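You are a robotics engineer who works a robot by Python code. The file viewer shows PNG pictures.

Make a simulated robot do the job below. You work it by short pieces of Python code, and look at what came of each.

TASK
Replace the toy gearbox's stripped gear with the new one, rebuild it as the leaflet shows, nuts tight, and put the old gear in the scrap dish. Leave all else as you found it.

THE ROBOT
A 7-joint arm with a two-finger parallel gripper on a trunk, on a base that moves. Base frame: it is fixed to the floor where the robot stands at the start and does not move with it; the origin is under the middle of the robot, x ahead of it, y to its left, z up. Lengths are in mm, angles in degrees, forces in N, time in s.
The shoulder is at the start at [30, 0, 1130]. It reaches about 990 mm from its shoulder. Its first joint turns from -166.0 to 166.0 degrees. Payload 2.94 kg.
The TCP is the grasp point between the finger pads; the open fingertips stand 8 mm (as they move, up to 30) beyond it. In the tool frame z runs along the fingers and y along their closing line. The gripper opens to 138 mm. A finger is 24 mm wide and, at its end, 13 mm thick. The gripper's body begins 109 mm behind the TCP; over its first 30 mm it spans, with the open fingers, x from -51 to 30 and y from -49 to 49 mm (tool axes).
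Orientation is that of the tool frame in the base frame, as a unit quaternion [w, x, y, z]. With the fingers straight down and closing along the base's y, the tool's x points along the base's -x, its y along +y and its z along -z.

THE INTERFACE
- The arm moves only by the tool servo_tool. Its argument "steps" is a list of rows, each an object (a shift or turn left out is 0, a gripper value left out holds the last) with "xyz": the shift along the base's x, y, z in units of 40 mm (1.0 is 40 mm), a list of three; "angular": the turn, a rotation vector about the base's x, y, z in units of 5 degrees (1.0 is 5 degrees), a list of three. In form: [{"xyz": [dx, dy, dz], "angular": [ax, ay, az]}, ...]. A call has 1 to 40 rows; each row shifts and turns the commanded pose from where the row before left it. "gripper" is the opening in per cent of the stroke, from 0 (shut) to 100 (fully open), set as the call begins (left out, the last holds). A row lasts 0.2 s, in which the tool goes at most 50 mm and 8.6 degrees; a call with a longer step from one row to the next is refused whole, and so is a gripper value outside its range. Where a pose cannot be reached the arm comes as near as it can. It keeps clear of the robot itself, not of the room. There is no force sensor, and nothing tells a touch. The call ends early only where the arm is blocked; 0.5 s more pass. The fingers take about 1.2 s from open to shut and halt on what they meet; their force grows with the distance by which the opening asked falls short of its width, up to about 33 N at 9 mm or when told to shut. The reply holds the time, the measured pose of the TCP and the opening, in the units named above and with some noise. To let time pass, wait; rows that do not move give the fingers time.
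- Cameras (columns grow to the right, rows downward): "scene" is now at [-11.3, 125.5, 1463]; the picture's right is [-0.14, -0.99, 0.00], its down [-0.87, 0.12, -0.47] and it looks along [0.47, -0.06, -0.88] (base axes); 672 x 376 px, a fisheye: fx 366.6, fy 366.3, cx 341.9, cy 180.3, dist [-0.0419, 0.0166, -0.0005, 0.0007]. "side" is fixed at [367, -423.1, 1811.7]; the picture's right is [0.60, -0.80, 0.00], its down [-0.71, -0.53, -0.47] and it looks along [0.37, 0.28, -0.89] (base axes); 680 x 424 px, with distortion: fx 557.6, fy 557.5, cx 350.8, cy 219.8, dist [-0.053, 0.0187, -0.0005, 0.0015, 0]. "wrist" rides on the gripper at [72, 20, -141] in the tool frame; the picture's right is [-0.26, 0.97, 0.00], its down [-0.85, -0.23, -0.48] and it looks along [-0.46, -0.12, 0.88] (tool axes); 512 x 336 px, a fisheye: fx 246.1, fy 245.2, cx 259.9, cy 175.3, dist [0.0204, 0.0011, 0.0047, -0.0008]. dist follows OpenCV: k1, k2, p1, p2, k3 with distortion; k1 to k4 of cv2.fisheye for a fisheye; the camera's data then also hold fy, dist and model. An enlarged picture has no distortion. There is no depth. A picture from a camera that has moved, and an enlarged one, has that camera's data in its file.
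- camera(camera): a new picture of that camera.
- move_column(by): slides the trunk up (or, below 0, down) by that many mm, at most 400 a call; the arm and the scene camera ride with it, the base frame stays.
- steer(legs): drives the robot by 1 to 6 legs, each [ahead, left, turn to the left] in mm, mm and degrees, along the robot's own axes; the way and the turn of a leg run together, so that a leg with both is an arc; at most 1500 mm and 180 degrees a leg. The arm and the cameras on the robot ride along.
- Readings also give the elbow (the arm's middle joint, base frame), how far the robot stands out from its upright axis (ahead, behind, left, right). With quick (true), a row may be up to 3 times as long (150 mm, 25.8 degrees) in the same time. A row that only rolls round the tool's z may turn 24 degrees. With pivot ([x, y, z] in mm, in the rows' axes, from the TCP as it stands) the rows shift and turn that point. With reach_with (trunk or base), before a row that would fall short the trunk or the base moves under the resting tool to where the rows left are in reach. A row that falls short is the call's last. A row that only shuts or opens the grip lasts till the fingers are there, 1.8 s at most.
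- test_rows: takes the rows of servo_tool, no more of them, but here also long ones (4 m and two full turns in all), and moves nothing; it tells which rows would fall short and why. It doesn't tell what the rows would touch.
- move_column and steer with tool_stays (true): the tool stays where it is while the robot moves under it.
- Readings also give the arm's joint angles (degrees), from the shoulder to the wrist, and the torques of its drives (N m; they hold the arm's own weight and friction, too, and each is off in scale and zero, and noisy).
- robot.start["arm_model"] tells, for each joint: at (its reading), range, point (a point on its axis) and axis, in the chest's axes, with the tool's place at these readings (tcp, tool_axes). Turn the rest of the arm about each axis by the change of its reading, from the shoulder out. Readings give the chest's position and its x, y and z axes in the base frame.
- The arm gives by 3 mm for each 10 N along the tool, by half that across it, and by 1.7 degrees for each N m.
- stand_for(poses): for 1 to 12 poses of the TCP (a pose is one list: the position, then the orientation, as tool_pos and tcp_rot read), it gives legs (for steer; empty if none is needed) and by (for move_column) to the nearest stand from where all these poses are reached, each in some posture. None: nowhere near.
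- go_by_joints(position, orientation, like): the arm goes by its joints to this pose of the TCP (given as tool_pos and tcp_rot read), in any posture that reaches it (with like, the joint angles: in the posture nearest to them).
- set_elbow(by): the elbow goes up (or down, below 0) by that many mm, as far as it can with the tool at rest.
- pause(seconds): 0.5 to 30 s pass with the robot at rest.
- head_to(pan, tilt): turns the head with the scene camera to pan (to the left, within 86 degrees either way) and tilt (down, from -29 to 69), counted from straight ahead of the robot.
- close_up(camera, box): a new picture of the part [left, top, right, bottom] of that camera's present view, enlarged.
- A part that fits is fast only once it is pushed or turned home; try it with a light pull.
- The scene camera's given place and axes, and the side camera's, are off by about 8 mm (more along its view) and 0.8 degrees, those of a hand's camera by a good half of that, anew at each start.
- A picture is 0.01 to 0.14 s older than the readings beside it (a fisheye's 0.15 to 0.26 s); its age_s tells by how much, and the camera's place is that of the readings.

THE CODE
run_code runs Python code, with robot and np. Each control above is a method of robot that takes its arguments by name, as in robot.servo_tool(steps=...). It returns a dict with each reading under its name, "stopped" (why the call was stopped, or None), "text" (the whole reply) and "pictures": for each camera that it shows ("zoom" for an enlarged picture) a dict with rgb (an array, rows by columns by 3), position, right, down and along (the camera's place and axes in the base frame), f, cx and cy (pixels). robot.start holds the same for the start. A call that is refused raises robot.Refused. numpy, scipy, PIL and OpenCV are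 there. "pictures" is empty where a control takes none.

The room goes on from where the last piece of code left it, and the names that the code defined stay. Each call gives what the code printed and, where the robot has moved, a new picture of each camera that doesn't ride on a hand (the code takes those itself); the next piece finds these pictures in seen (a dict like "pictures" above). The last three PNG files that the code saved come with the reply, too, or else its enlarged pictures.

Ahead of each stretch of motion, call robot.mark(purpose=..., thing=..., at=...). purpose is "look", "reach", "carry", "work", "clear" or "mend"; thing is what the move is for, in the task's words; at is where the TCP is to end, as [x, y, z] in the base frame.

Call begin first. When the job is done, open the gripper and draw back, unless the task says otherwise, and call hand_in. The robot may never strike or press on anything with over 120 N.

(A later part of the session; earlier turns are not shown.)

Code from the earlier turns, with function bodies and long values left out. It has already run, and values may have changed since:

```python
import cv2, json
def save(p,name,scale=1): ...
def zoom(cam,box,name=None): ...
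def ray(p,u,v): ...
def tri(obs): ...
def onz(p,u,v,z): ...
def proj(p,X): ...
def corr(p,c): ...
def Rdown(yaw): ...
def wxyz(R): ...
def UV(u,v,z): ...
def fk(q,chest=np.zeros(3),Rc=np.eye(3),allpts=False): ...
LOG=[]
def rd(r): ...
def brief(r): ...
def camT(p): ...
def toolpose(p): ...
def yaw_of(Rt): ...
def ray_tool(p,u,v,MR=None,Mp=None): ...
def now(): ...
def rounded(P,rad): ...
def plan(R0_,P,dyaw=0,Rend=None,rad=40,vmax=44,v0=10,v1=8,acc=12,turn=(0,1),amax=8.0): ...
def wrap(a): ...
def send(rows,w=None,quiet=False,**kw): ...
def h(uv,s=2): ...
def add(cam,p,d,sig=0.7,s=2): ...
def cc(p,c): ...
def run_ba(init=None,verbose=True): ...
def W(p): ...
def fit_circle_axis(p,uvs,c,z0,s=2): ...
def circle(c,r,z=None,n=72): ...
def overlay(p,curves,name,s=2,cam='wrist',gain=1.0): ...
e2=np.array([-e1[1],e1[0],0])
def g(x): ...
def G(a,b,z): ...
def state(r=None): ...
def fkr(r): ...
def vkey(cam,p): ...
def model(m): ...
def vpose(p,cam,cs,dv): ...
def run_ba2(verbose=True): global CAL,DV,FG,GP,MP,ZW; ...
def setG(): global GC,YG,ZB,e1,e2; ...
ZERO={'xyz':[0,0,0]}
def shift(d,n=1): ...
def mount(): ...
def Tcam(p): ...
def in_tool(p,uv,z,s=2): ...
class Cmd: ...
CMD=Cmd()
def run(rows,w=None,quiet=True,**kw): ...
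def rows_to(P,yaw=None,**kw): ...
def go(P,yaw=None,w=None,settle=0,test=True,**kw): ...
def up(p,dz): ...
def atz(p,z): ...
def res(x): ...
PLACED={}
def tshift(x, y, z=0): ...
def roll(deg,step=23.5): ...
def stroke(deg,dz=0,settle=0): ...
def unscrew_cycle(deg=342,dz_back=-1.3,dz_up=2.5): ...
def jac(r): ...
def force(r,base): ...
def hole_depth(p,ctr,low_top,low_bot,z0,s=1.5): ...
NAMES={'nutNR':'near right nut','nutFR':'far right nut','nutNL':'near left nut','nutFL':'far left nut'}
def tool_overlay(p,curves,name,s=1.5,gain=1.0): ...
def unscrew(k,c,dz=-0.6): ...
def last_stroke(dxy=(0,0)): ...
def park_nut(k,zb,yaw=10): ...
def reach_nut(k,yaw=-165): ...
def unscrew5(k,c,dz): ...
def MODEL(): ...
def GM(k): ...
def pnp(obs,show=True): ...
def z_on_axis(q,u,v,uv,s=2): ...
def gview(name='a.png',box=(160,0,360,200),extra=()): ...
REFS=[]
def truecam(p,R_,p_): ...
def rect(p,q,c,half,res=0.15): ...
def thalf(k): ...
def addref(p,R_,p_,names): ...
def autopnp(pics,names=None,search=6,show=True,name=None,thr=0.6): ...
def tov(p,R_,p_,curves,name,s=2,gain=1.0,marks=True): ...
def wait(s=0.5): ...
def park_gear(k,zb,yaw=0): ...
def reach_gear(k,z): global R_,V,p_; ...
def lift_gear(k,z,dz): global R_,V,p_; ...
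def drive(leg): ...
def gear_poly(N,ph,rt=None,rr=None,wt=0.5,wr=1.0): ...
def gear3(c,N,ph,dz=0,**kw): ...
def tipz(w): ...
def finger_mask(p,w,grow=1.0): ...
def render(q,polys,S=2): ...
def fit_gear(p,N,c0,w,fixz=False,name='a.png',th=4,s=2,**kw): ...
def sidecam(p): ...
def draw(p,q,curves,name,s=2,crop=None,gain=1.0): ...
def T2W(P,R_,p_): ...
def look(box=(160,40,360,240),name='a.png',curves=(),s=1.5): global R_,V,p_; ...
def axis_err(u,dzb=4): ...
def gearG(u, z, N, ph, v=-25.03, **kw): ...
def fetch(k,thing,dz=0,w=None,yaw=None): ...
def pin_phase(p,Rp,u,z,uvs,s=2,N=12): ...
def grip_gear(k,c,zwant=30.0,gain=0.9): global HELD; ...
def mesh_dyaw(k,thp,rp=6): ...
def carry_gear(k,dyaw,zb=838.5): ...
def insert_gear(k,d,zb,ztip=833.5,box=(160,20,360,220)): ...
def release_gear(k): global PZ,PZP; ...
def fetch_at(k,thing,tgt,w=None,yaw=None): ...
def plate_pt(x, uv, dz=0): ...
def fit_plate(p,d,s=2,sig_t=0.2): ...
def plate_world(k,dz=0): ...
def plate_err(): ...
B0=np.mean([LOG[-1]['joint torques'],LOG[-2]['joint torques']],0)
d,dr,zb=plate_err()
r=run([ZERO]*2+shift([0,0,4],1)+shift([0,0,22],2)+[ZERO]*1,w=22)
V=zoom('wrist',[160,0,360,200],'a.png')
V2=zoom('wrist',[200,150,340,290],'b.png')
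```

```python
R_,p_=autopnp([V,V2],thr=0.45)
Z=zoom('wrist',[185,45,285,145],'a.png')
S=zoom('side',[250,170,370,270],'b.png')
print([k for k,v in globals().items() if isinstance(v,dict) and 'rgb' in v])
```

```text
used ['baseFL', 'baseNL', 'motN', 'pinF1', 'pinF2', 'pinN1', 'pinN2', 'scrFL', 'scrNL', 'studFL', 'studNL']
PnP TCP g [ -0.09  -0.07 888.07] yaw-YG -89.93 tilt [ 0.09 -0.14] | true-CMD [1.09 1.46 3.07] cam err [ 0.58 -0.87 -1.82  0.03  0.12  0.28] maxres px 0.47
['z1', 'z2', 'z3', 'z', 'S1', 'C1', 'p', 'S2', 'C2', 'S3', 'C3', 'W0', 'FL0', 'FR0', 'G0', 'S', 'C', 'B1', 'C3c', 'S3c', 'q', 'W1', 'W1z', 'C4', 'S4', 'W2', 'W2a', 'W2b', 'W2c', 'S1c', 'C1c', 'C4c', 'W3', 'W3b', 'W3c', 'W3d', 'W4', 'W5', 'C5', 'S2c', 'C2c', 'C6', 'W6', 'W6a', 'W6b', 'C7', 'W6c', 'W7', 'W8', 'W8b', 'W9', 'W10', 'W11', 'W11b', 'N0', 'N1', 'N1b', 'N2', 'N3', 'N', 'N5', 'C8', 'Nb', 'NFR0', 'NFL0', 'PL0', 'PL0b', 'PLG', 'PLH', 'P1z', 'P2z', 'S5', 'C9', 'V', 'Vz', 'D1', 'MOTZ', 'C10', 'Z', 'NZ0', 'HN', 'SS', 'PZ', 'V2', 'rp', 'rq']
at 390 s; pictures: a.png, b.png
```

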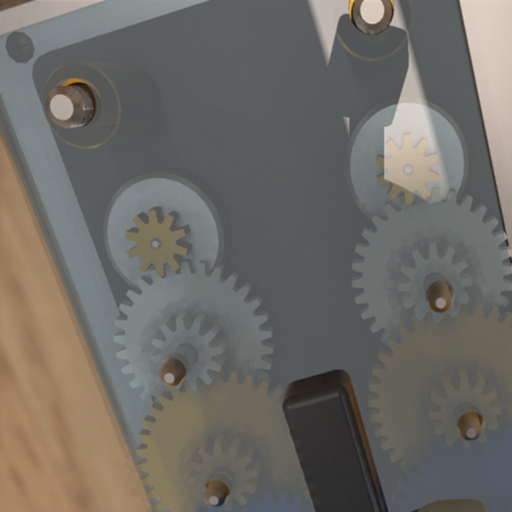

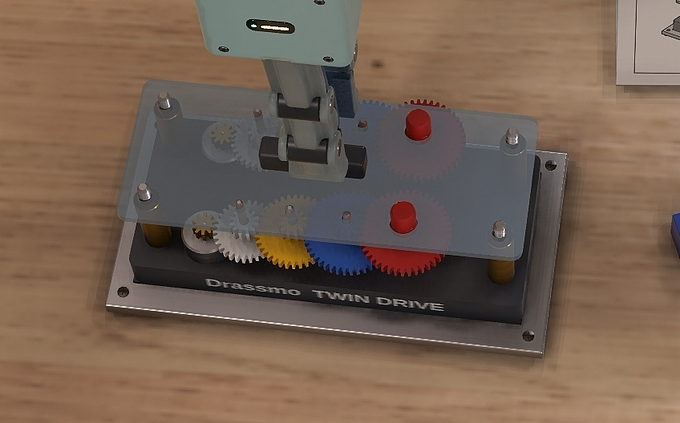

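```python
addref(V,R_,p_,['baseFL','baseNL','pinF1','pinF2','pinN1','pinN2','scrFL','scrNL','studFL','studNL'])
tgt=PLACED['nutNL'][0]+np.array([-0.6,-1.5,0.0])
r=fetch_at('nutNL','near left nut',tgt,w=38)
N=zoom('wrist',[215,125,305,215])
tool_overlay(N,[circle(np.zeros(3),3.4,24.5),circle(np.zeros(3),12.5,24.5),np.array([0,0,24.5])],'a.png')
```

```text
t 394.6 CMD [459.31 553.53 797.7 ] 20.0 | read-CMD [0.49 1.87 3.2 ] dyaw -0.2 tilt [-0.34 -0.06] w 38.1 j7 56.7 tau [-0.06, -22.58, 1.43, -5.01, 0.04, 0.02, 0.03] 
at 395 s; pictures: scene, side, a.png
```

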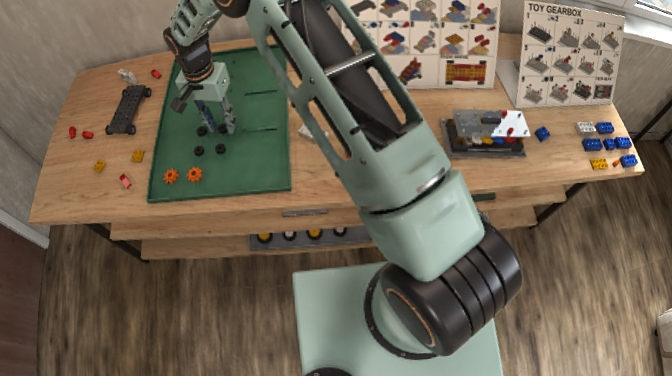

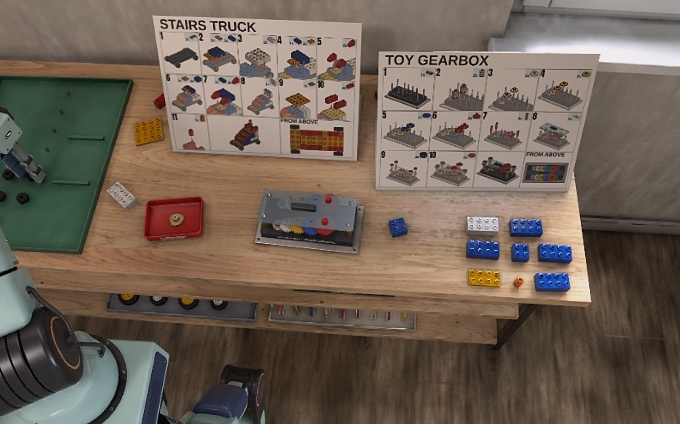

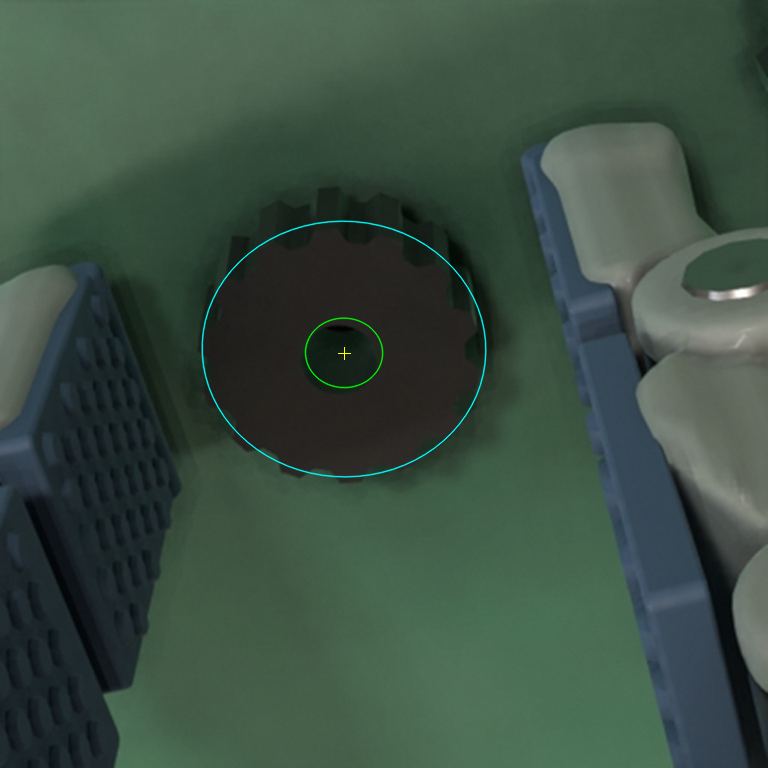

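```python
def nutpic(name='a.png',z=21,gain=1.6,c=(0,0)):
    global N
    N=zoom('wrist',[215,125,305,215]); c=np.array([c[0],c[1],z])
    tool_overlay(N,[circle(c,3.4),circle(c,12.5),c],name,gain=gain)
o=in_tool(N,(341,358),24.3,1.5); print(o)
robot.mark(purpose='reach',thing='near left nut',at=list(map(float,up(CMD.p,-3.2))))
r=run(shift(tshift(0.7*o[0],0.7*o[1],-3.2),2)+[ZERO])
r=run([ZERO]*4,w=10)
nutpic()
```

```text
[-0.35 -0.33 24.3 ]
t 395.5 CMD [459.62 553.39 794.5 ] 20.0 | read-CMD [-0.22  1.71  4.5 ] dyaw -0.3 tilt [-0.34 -0.06] w 38.1 j7 56.6 tau [-0.82, -22.15, 1.02, -5.22, -0.01, -0.05, -0.03] 
t 396.9 CMD [459.62 553.39 794.5 ] 20.0 | read-CMD [-0.32  1.71  4.4 ] dyaw -0.2 tilt [-0.34 -0.06] w 24.4 j7 56.6 tau [-0.35, -22.85, 1.43, -5.53, 0.02, 0.07, -0.04]
at 397 s; pictures: scene, side, a.png
```

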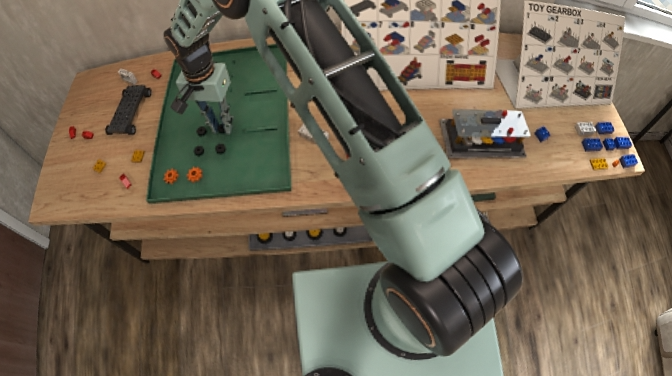

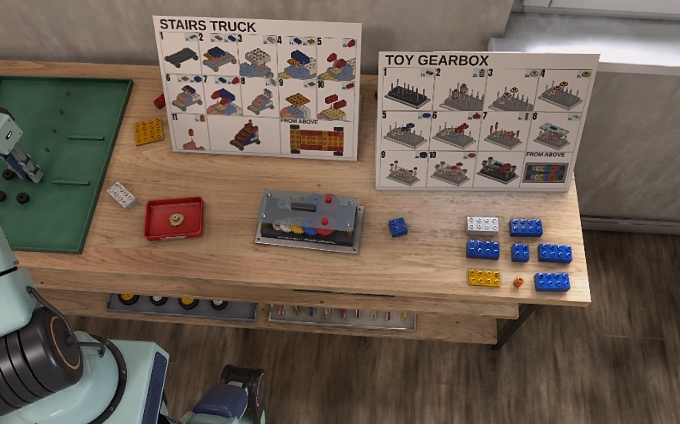

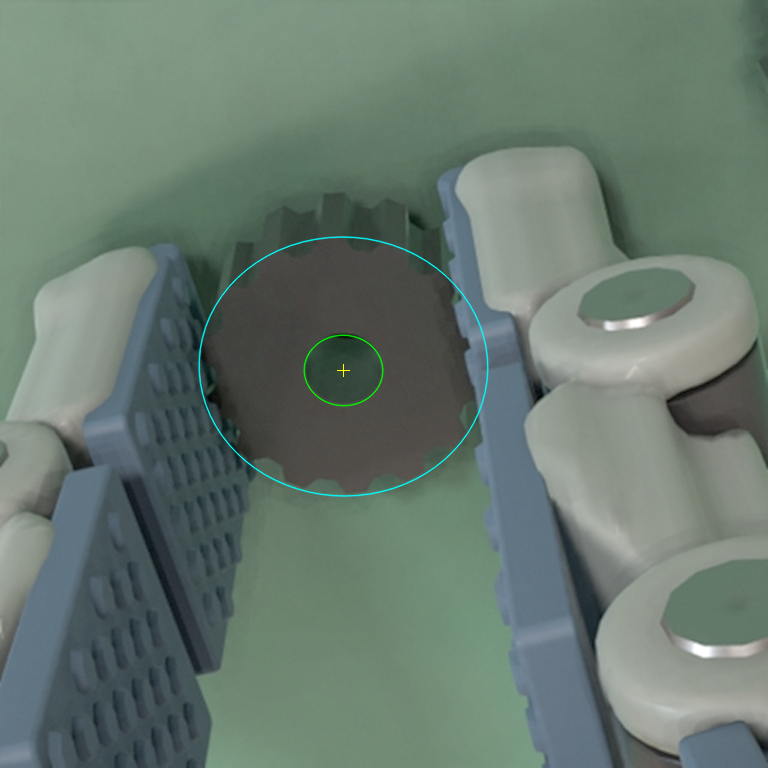

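```python
ERR=np.array([1.3,1.5,3.8])
def carry_nut(k,yaw,zt=884,zc=912,thing=None):
    tgt=atz(GM('stud'+k),zt)-ERR
    robot.mark(purpose='carry',thing=thing or NAMES['nut'+k],at=list(map(float,atz(tgt,866))))
    return go([atz(CMD.p,872),atz(tgt,zc),tgt],yaw=yaw,rad=[45,24],vmax=48,v1=3,acc=8,v0=8,turn=(0.03,0.97),settle=3)
r=carry_nut('NL',187)
V=zoom('wrist',[140,40,380,280])
R_,p_=toolpose(V); tov(V,R_,p_,[],'a.png')
```

```text
t 402.8 CMD [676.12  37.14 880.2 ] 187.0 | read-CMD [2.28 0.56 3.9 ] dyaw -0.7 tilt [ 0.12 -0.11] w 24.4 j7 -144.7 tau [0.45, -13.78, 4.68, -4.44, 0.07, 0.08, -0.04]
at 403 s; pictures: scene, side, a.png
```

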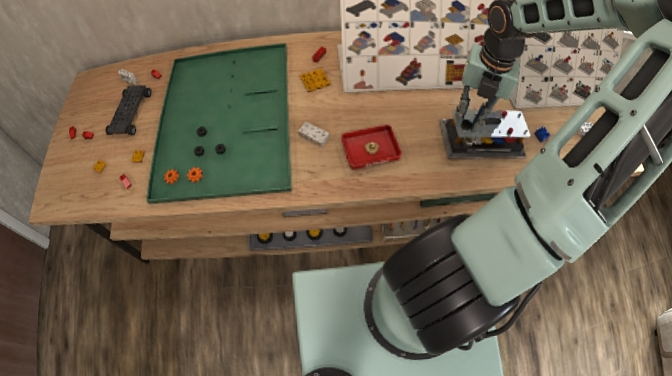

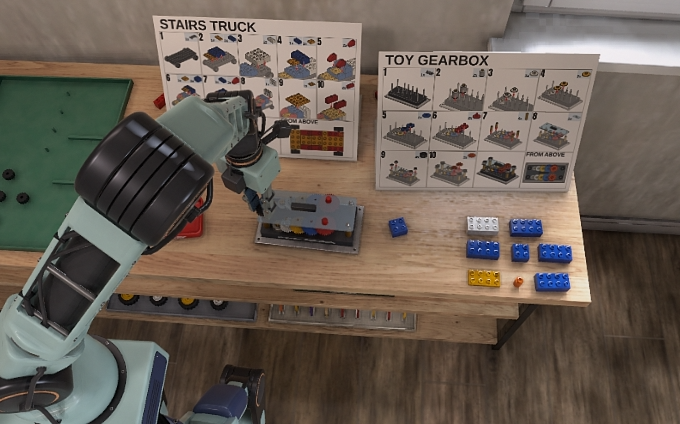

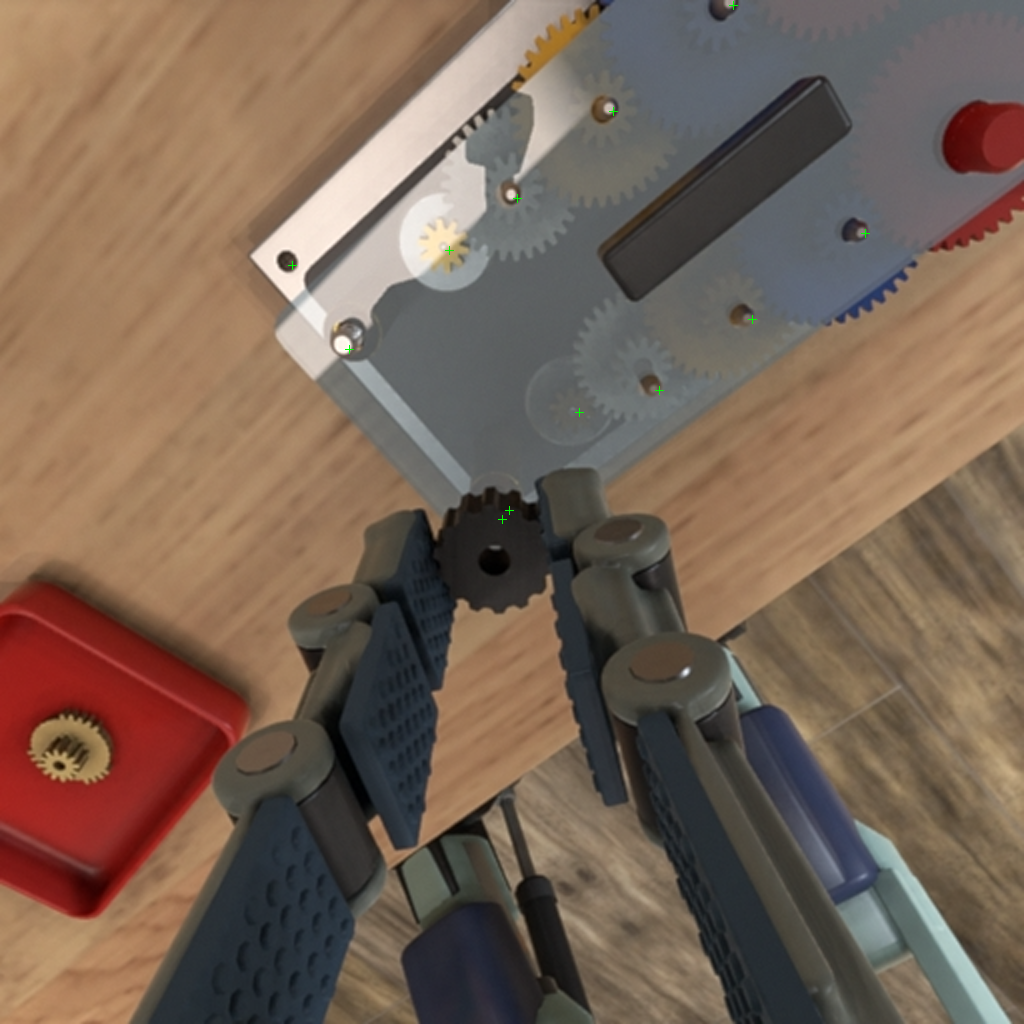

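```python
V=zoom('wrist',[190,30,360,200])
try:
    R_,p_=autopnp([V],thr=0.5)
except Exception as e: print(e); R_,p_=toolpose(V)
tov(V,R_,p_,[],'a.png',s=2.5)
```

```text
used ['baseFL', 'pinF1', 'pinF2', 'pinF3', 'pinN1', 'pinN2', 'pinN3', 'scrFL', 'studFL']
PnP TCP g [-83.86 -24.67 884.41] yaw-YG 156.37 tilt [ 0.24 -0.18] | true-CMD [1.73 1.47 4.21] cam err [-0.84 -1.29 -0.71 -0.01 -0.04  0.22] maxres px 0.55
at 403 s; pictures: a.png
```

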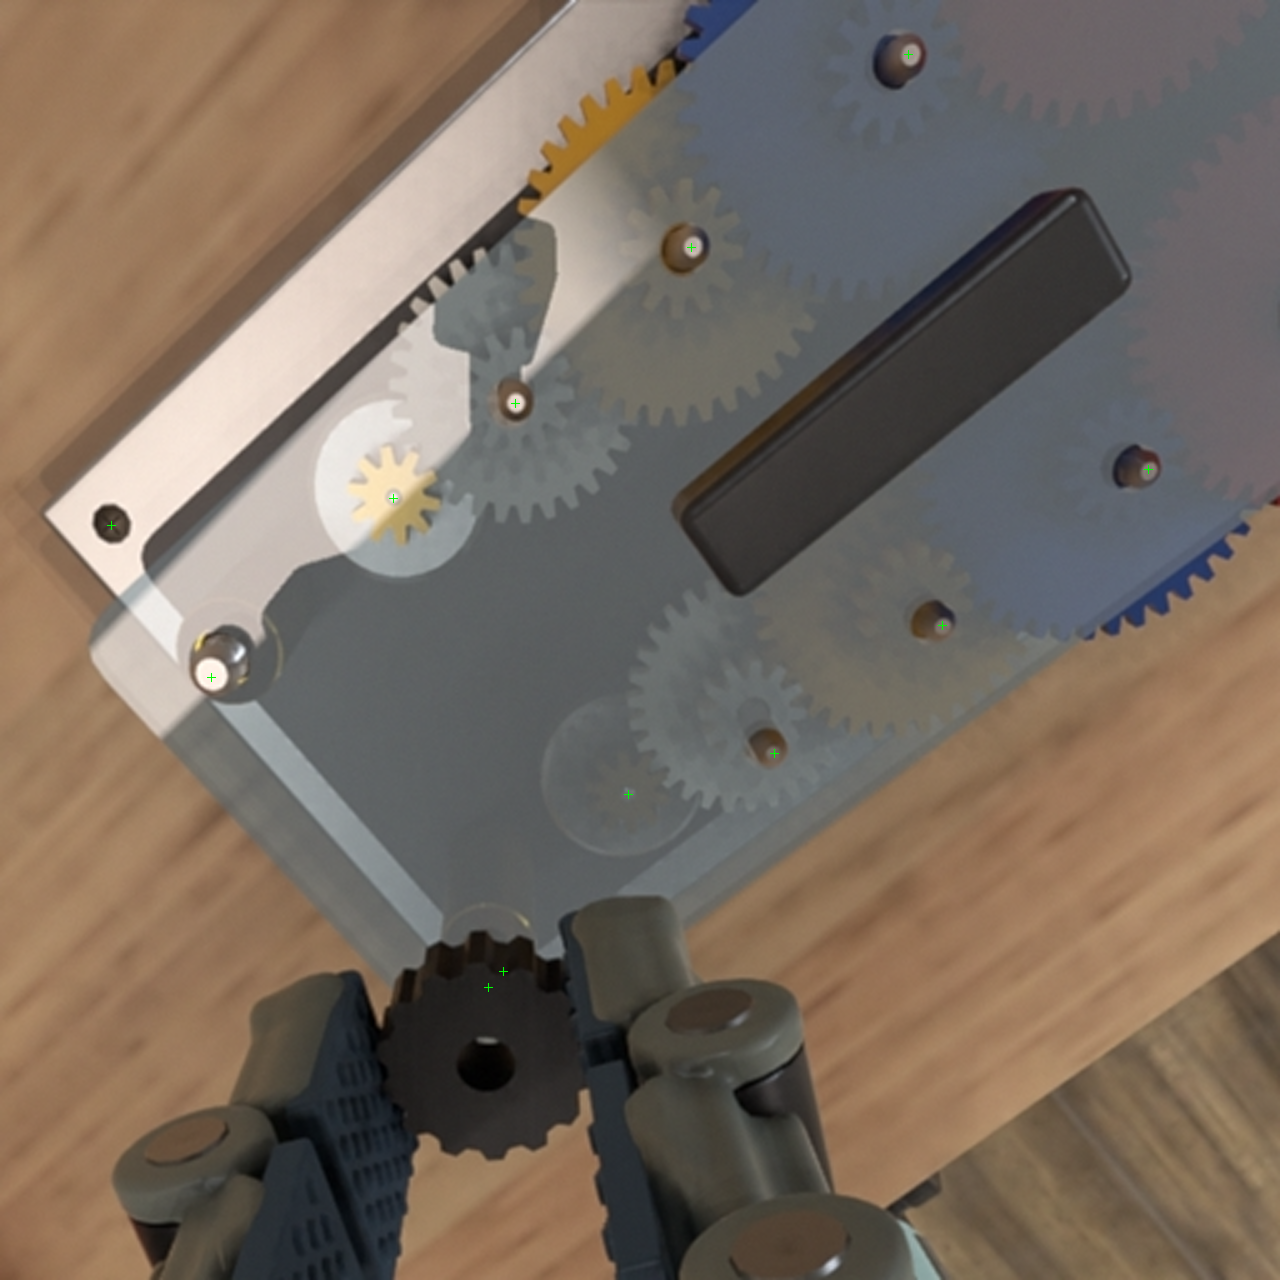

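```python
addref(V,R_,p_,['baseFL','pinF1','pinF2','pinF3','pinN1','pinN2','pinN3','scrFL','studFL','motF','motN'])
B0=np.array(LOG[-1]['joint torques'])
def nut_err(k,off=(0,0)):
    b=T2W(np.array([off[0],off[1],35.]),R_,p_)[0]; e=GM('stud'+k)-b; print('nut bottom g',g(b),'to go',e); return e
e=nut_err('NL')
r=run(shift([0.7*e[0],0.7*e[1],-7],2)+shift([0,0,-7.5],3)+[ZERO]*3)
print(force(r,B0).round(1))
V=zoom('wrist',[190,30,360,200]); R_,p_=autopnp([V],thr=0.5); e=nut_err('NL')
nutpic()
```

```text
nut bottom g [-83.7  -24.6  849.41] to go [ -0.58   0.14 -10.09]
t 404.5 CMD [675.72  37.24 865.7 ] 187.0 | read-CMD [0.88 1.46 5.  ] dyaw -0.8 tilt [0.23 0.01] w 24.4 j7 -143.4 tau [0.3, -13.82, 4.12, -3.36, 0.05, 0.18, -0.12] 
[-0.8 -0.1 -1.4 -0.  -0.1  0.1]
used ['baseFL', 'motF', 'motN', 'pinF1', 'pinF2', 'pinF3', 'pinN1', 'pinN2', 'pinN3', 'scrFL', 'studFL']
PnP TCP g [-84.12 -24.77 870.76] yaw-YG 156.2 tilt [0.26 0.02] | true-CMD [1.93 1.54 5.06] cam err [-0.02 -0.47 -1.03 -0.04  0.08  0.2 ] maxres px 0.18
nut bottom g [-84.05 -24.63 835.76] to go [-0.38 -0.16  3.56]
at 405 s; pictures: scene, side, a.png
```

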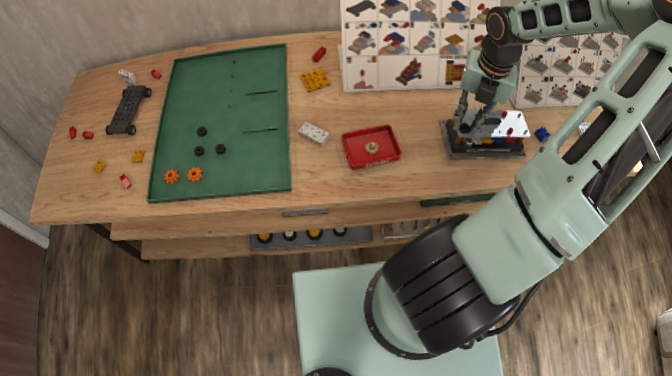

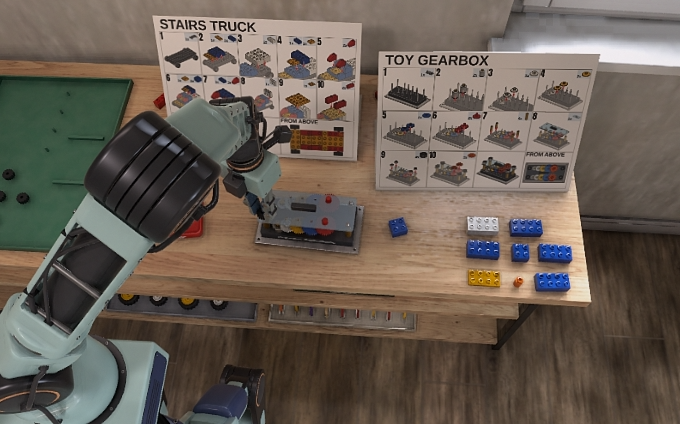

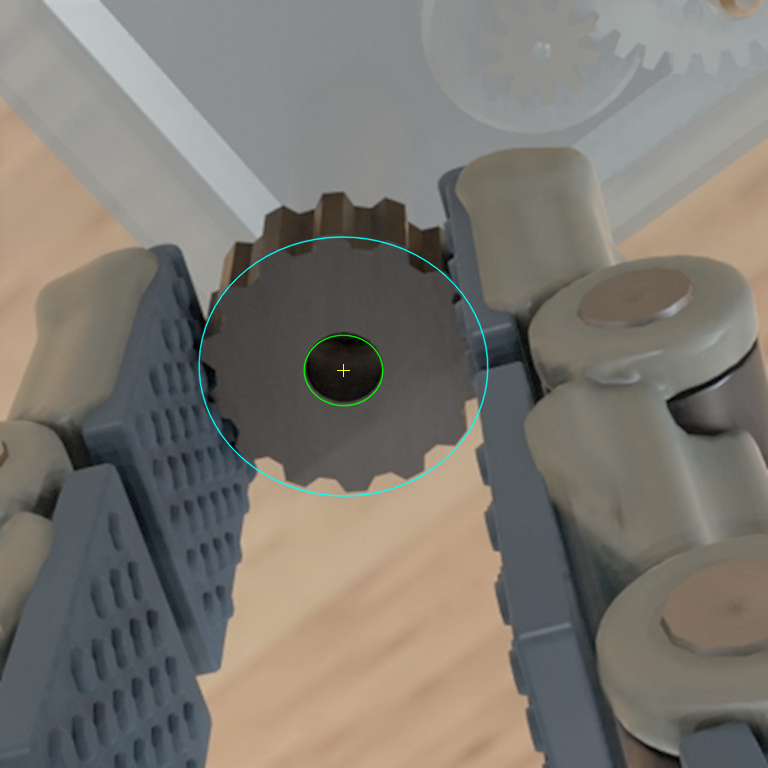

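```python
robot.mark(purpose='work',thing='near left nut',at=list(map(float,up(CMD.p,-5))))
rows=shift([0,0,-1.5])+stroke(-342,dz=-0.8,settle=3)
print(robot.test_rows(steps=rows)['text'][:200])
r=run(rows)
print(force(r,B0).round(1))
V=zoom('wrist',[190,30,360,200]); R_,p_=autopnp([V],thr=0.5); e=nut_err('NL')
nutpic()
```

```text
every row is in reach
t 408.6 CMD [675.72  37.24 863.4 ] -155.0 | read-CMD [1.18 1.06 6.3 ] dyaw -0.6 tilt [0.29 0.3 ] w 24.4 j7 129.8 tau [-0.77, -12.41, -3.18, -2.93, 0.02, -0.06, -0.05] 
[-1.6 -3.4  3.5  0.  -0.2 -0.1]
used ['baseFL', 'motF', 'pinF1', 'pinF2', 'pinF3', 'pinN1', 'pinN2', 'scrFL', 'studFL']
PnP TCP g [-84.05 -24.8  869.91] yaw-YG 174.78 tilt [0.21 0.26] | true-CMD [1.94 1.47 6.51] cam err [ 0.01 -0.01  0.11 -0.06  0.06  0.56] maxres px 0.73
nut bottom g [-84.12 -24.61 834.91] to go [-0.36 -0.22  4.41]
at 409 s; pictures: scene, side, a.png
```

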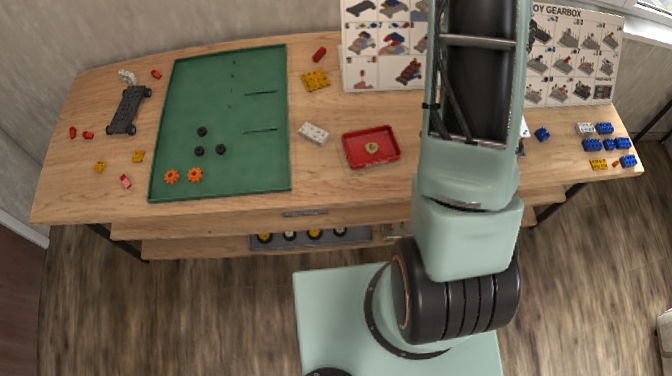

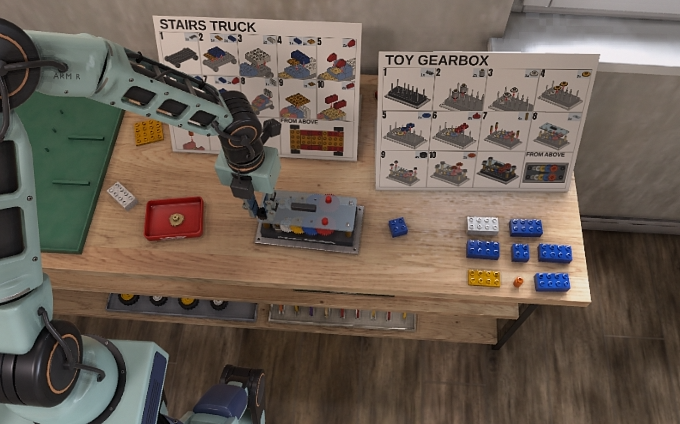

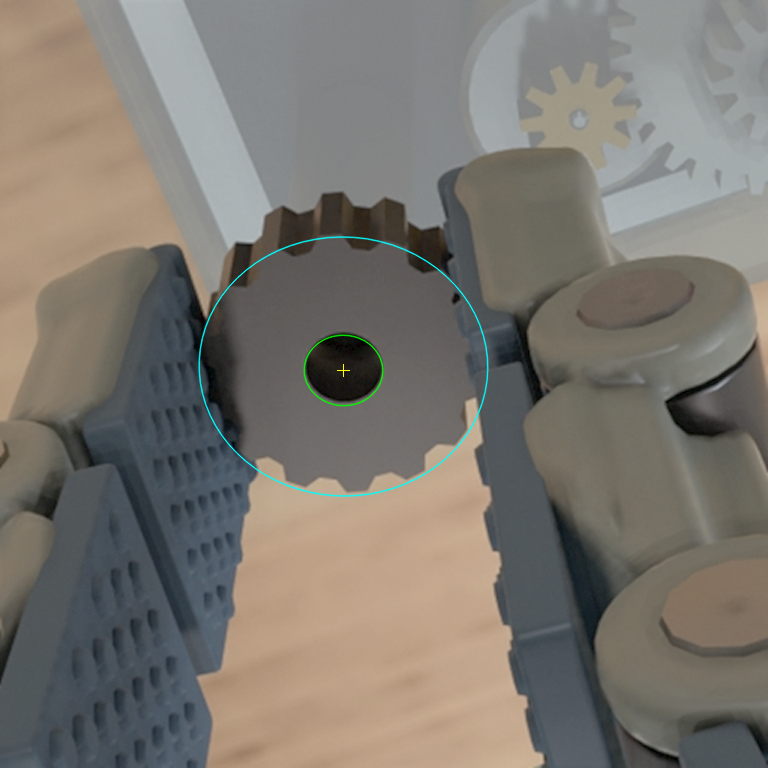

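```python
def rewind(deg=342,w=35,d=(0,0,0)):
    rows=[ZERO]*1+[{'xyz':[a/40 for a in d],'angular':[0,0,0]}]+stroke(deg,0,settle=1)
    return run(rows,w=w)
def grip(): return run([ZERO]*3,w=10)
def meas(k,box=(190,30,360,200),thr=0.5,name=None):
    global V,R_,p_
    V=zoom('wrist',list(box)); R_,p_=autopnp([V],thr=thr,show=False)
    if name: tov(V,R_,p_,[],name)
    print('  true TCP g',g(p_),'true-CMD',p_-CMD.p,'tilt',np.degrees(R_[:2,2]),'yaw err',round(wrap(yaw_of(R_)-CMD.yaw),2))
addref(V,R_,p_,['baseFL','motF','pinF1','pinF2','pinF3','pinN1','pinN2','scrFL','studFL'])
r=rewind(); meas('NL'); nutpic('a.png',z=20)
r=grip()
r=run(stroke(-342,dz=-0.9,settle=3)); meas('NL'); nutpic('b.png',z=20)
```

```text
t 413.0 CMD [675.72  37.24 863.4 ] 187.0 | read-CMD [-0.72  1.66  3.4 ] dyaw -0.3 tilt [0.11 0.01] w 35.2 j7 -143.4 tau [-0.72, -14.88, 4.36, -3.31, 0.0, -0.06, -0.01] 
  true TCP g [-83.82 -25.69 867.7 ] true-CMD [1.29 0.82 4.3 ] tilt [0.02 0.12] yaw err -0.21
t 414.2 CMD [675.72  37.24 863.4 ] 187.0 | read-CMD [-0.62  1.66  3.4 ] dyaw -0.3 tilt [0.11 0.01] w 24.5 j7 -143.3 tau [-0.18, -15.01, 3.78, -3.44, -0.11, 0.15, -0.02] 
t 418.1 CMD [675.72  37.24 862.5 ] -155.0 | read-CMD [-0.32  1.96  4.4 ] dyaw -0.9 tilt [ 0.14 -0.09] w 24.5 j7 129.8 tau [-0.55, -16.84, -2.57, -5.51, 0.59, 0.03, -0.08] 
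  true TCP g [-84.32 -25.9  866.79] true-CMD [0.86 1.15 4.29] tilt [ 0.08 -0.06] yaw err -0.69
at 418 s; pictures: scene, side, a.png, b.png
```

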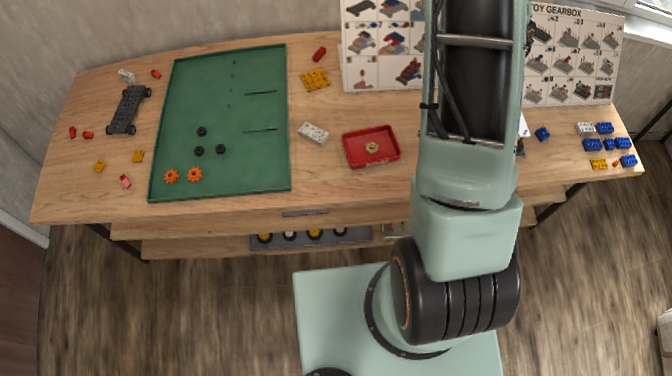

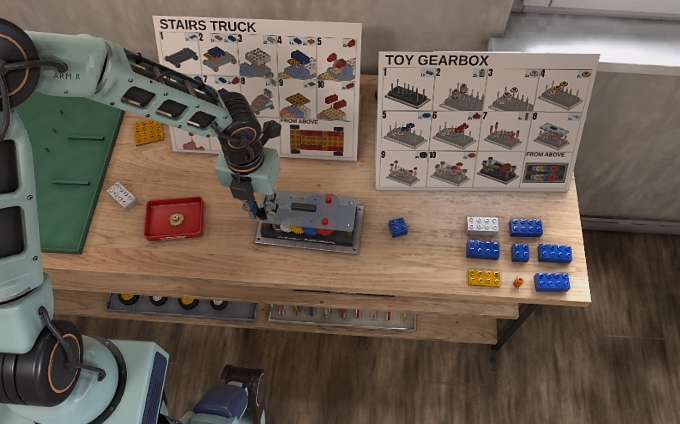

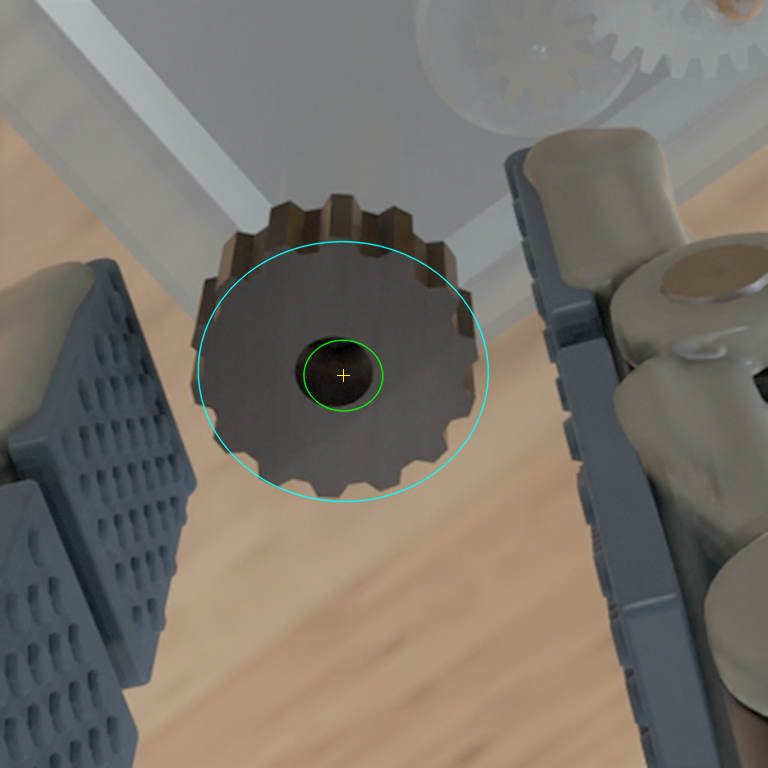

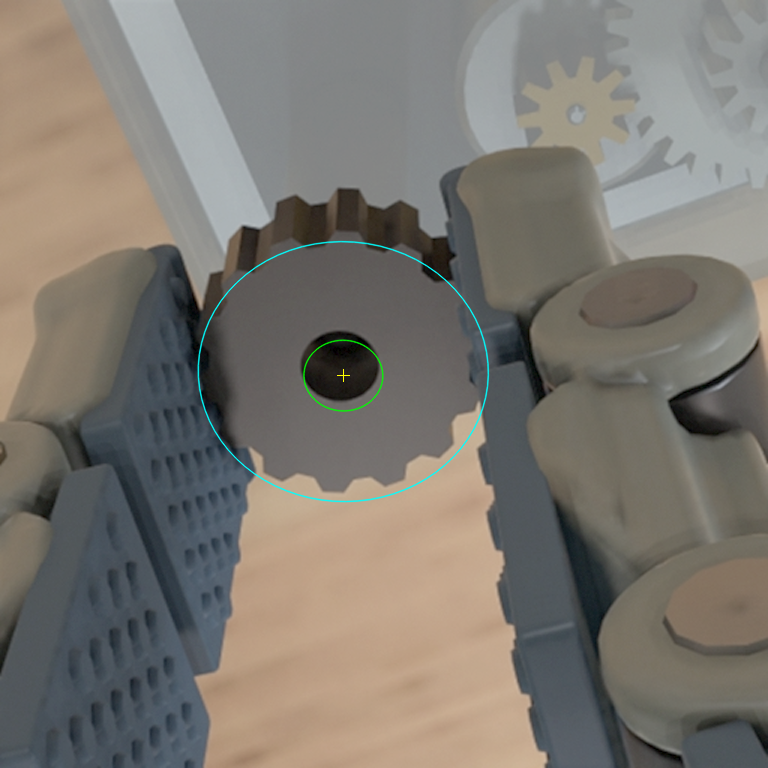

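```python
def hole_px(N):
    im=cv2.resize(np.ascontiguousarray(N['rgb']).astype(np.uint8),None,fx=1.5,fy=1.5,interpolation=cv2.INTER_CUBIC).astype(float).mean(2)
    im=cv2.GaussianBlur(im,(0,0),1.2); best=None
    a=np.linspace(0,2*np.pi,48,endpoint=False)
    from scipy.ndimage import map_coordinates as mc
    xs,ys=np.meshgrid(np.arange(310,380,0.5),np.arange(325,410,0.5))
    def ring(dr): return mc(im,[ys[...,None]+(35.3+dr)*np.sin(a),xs[...,None]+(39.3+dr)*np.cos(a)],order=1)
    sc=np.clip(ring(3)-ring(-3),-15,15).mean(2); i=np.unravel_index(sc.argmax(),sc.shape)
    return xs[i],ys[i]
def nut_z(k,N):
    uv=hole_px(N); q=truecam(N,R_,p_); c=GM('stud'+k)
    zs=np.arange(838,860,0.05); ds=[np.linalg.norm(onz(q,*h(uv,1.5),z)[:2]-c[:2]) for z in zs]; i=int(np.argmin(ds))
    print('  hole px',uv,'nut top z',round(zs[i],2),'miss',round(ds[i],2),'z_tool',round(p_[2]-zs[i],2)); return zs[i]
def knurl(N):
    uv=hole_px(N); c=in_tool(N,uv,20.5,1.5); q=Tcam(N); a=np.radians(np.r_[np.arange(160,230,0.5)])
    P=np.stack([c[0]+11.6*np.cos(a),c[1]+11.6*np.sin(a),np.full(len(a),20.5)],1); u=proj(q,P).astype(np.float32)
    im=np.ascontiguousarray(N['rgb']).astype(np.float32).mean(2); v=cv2.remap(im,u[:,0][None],u[:,1][None],cv2.INTER_LINEAR)[0]
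    A=np.stack([np.ones_like(a),a,np.cos(16*a),np.sin(16*a)],1); s=np.linalg.lstsq(A,v,rcond=None)[0]
    ph=np.degrees(np.arctan2(s[3],s[2]))/16; print('  knurl phase',round(ph,1),'amp',round(np.hypot(s[2],s[3]),1)); return ph
nut_z('NL',N); knurl(N)
def cycle(k,deg=-342,dz=-0.95,d=(0,0,0),back=342,names=('a.png','b.png'),box=(190,30,360,200)):
    rewind(back,d=d); meas(k,box); nutpic(names[0],z=20.5); nut_z(k,N); knurl(N)
    grip()
    r=run(stroke(deg,dz=dz,settle=3)); meas(k,box); nutpic(names[1],z=20.5); nut_z(k,N); knurl(N); return r
dd=0.7*e2
r=cycle('NL',d=(dd[0],dd[1],0))
r=cycle('NL')
```

```text
hole px (np.float64(338.0), np.float64(362.5)) nut top z 846.0 miss 0.27 z_tool 20.79
  knurl phase 6.7 amp 17.6
t 422.6 CMD [676.32  37.59 862.5 ] 187.0 | read-CMD [-0.32  0.61  3.6 ] dyaw -0.6 tilt [ 0.01 -0.11] w 35.7 j7 -143.5 tau [-0.94, -15.48, 4.42, -3.68, -0.1, 0.05, -0.1] 
  true TCP g [-83.18 -24.75 866.43] true-CMD [1.82 0.39 3.93] tilt [-0.11  0.04] yaw err -0.41
  hole px (np.float64(334.5), np.float64(382.0)) nut top z 846.2 miss 0.2 z_tool 20.23
  knurl phase -8.9 amp 28.3
t 423.8 CMD [676.32  37.59 862.5 ] 187.0 | read-CMD [-0.52  0.91  3.5 ] dyaw -0.5 tilt [-0.01  0.11] w 24.4 j7 -143.5 tau [0.02, -14.66, 5.18, -3.87, 0.13, -0.08, -0.16] 
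t 427.7 CMD [676.32  37.59 861.55] -155.0 | read-CMD [-0.12  1.31  3.15] dyaw -1.0 tilt [0.2  0.16] w 24.4 j7 129.0 tau [-1.23, -16.64, -2.72, -6.14, 0.45, -0.18, -0.03] 
  true TCP g [-84.08 -24.88 865.51] true-CMD [1.25 1.1  3.96] tilt [0.16 0.22] yaw err -0.74
  hole px (np.float64(341.0), np.float64(375.5)) nut top z 845.1 miss 0.27 z_tool 20.41
  knurl phase -8.9 amp 17.9
t 432.0 CMD [676.32  37.59 861.55] 187.0 | read-CMD [0.28 2.21 4.55] dyaw -0.1 tilt [0.34 0.02] w 35.1 j7 -142.6 tau [0.04, -14.83, 4.01, -4.02, 0.12, -0.03, 0.01] 
  true TCP g [-81.75 -24.47 868.37] true-CMD [ 2.78 -0.7   6.82] tilt [ 0.25 -0.26] yaw err 0.06
  hole px (np.float64(342.5), np.float64(372.0)) nut top z 843.5 miss 1.47 z_tool 24.87
  knurl phase -2.5 amp 30.4
t 433.2 CMD [676.32  37.59 861.55] 187.0 | read-CMD [0.28 1.71 4.45] dyaw -0.7 tilt [0.34 0.02] w 24.5 j7 -142.2 tau [-0.79, -15.02, 5.09, -3.72, 0.26, -0.23, -0.07] 
t 437.1 CMD [676.32  37.59 860.6 ] -155.0 | read-CMD [1.08 1.51 4.  ] dyaw -0.5 tilt [-0.02  0.11] w 24.5 j7 129.0 tau [-0.4, -15.76, -2.91, -4.47, 0.14, 0.36, -0.09] 
  true TCP g [-83.98 -24.5  865.14] true-CMD [1.63 1.21 4.54] tilt [-0.11  0.21] yaw err -0.55
  hole px (np.float64(340.5), np.float64(380.0)) nut top z 845.0 miss 0.36 z_tool 20.14
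  knurl phase -2.6 amp 32.0
at 437 s; pictures: scene, side, a.png, b.png
```

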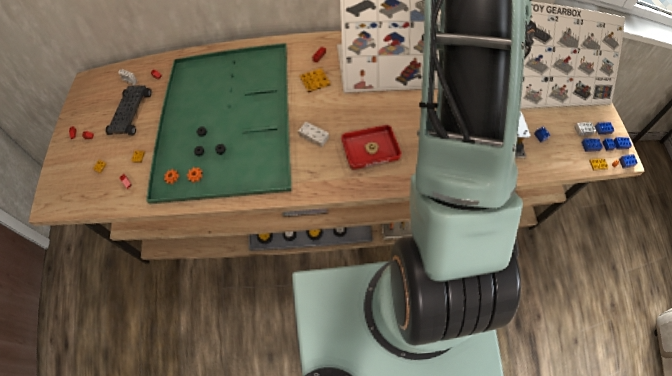

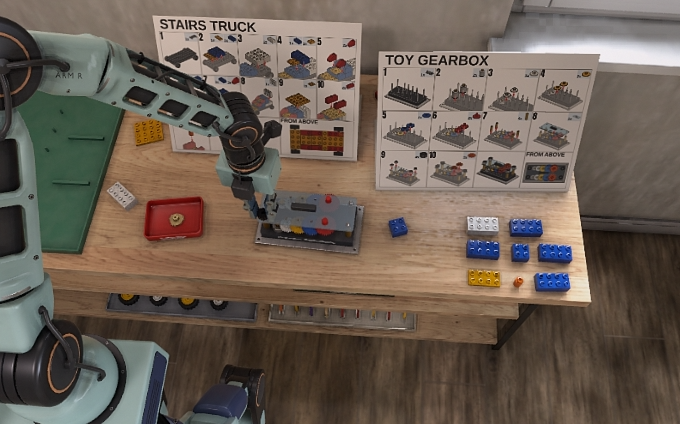

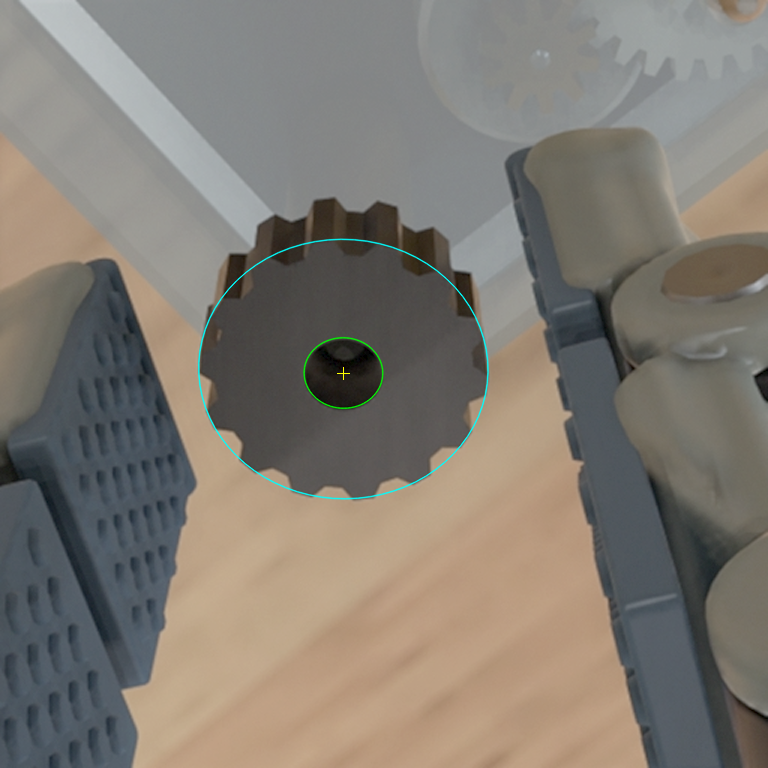

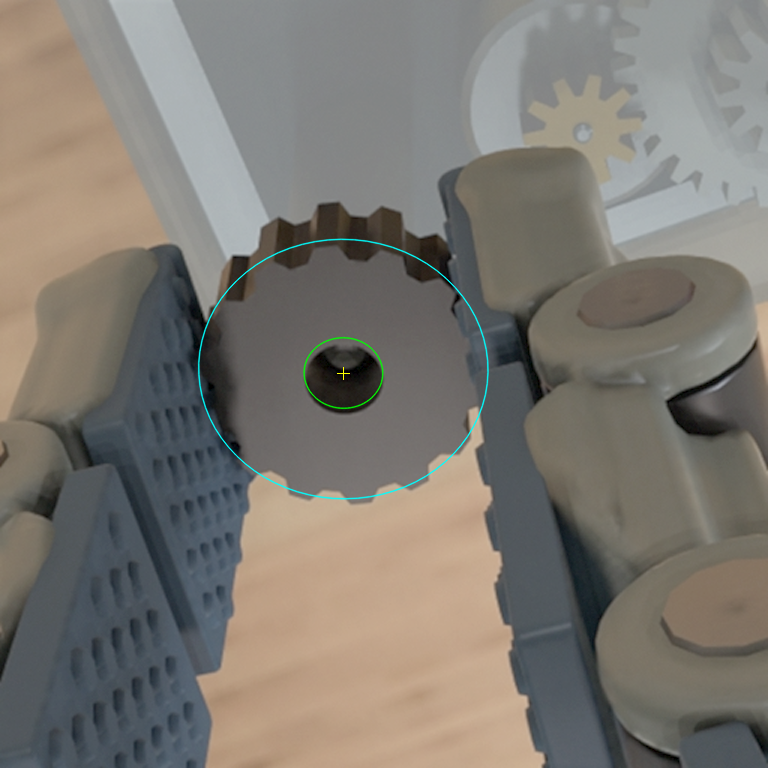

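```python
rewind(342); grip()
nutpic('a.png',z=20.5); ph0=knurl(N); tot=0
for i in range(7):
    r=run(roll(-46)+[ZERO]*1); tot+=46
    nutpic('b.png',z=20.5); ph=knurl(N); dph=(ph-ph0+11.25)%22.5-11.25
    print(' turned',tot,'slip',round(dph,1),'tau7',r['joint torques'][6])
    if abs(dph)>2.5 or abs(r['joint torques'][6])>0.3: break
meas('NL'); nutpic('b.png',z=20.5); nut_z('NL',N); knurl(N)
```

```text
t 441.5 CMD [676.32  37.59 860.6 ] 187.0 | read-CMD [0.98 1.01 4.4 ] dyaw -0.3 tilt [0.23 0.01] w 35.3 j7 -142.7 tau [-0.17, -14.49, 4.89, -4.09, 0.0, 0.14, -0.12] 
t 442.6 CMD [676.32  37.59 860.6 ] 187.0 | read-CMD [0.98 1.31 4.3 ] dyaw -0.3 tilt [0.22 0.13] w 24.4 j7 -142.8 tau [0.98, -14.85, 4.13, -4.39, -0.14, 0.34, -0.1] 
  knurl phase 5.7 amp 29.6
t 443.5 CMD [676.32  37.59 860.6 ] 141.0 | read-CMD [0.78 1.01 4.2 ] dyaw -0.5 tilt [0.4 0.1] w 24.4 j7 -104.6 tau [-0.83, -15.32, 2.93, -3.72, 0.04, 0.29, 0.06] 
  knurl phase 6.0 amp 22.5
 turned 46 slip 0.3 tau7 0.06
t 444.3 CMD [676.32  37.59 860.6 ] 95.0 | read-CMD [0.58 1.01 4.1 ] dyaw -0.7 tilt [ 0.25 -0.07] w 24.4 j7 -67.5 tau [-1.62, -15.71, 3.33, -4.52, 0.54, -0.39, 0.08] 
  knurl phase 5.3 amp 34.5
 turned 92 slip -0.4 tau7 0.08
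t 445.0 CMD [676.32  37.59 860.6 ] 49.0 | read-CMD [0.88 1.91 4.  ] dyaw -0.2 tilt [ 0.14 -0.31] w 24.0 j7 -30.0 tau [0.21, -14.95, 1.94, -4.24, 0.33, 0.21, 0.0] 
  knurl phase 0.8 amp 32.6
 turned 138 slip -4.9 tau7 0.0
  true TCP g [-82.46 -25.84 864.84] true-CMD [ 1.24 -0.78  4.24] tilt [ 0.15 -0.19] yaw err -0.21
  hole px (np.float64(339.5), np.float64(368.0)) nut top z 841.8 miss 2.05 z_tool 23.04
  knurl phase 0.9 amp 31.5
at 445 s; pictures: scene, side, a.png, b.png
```

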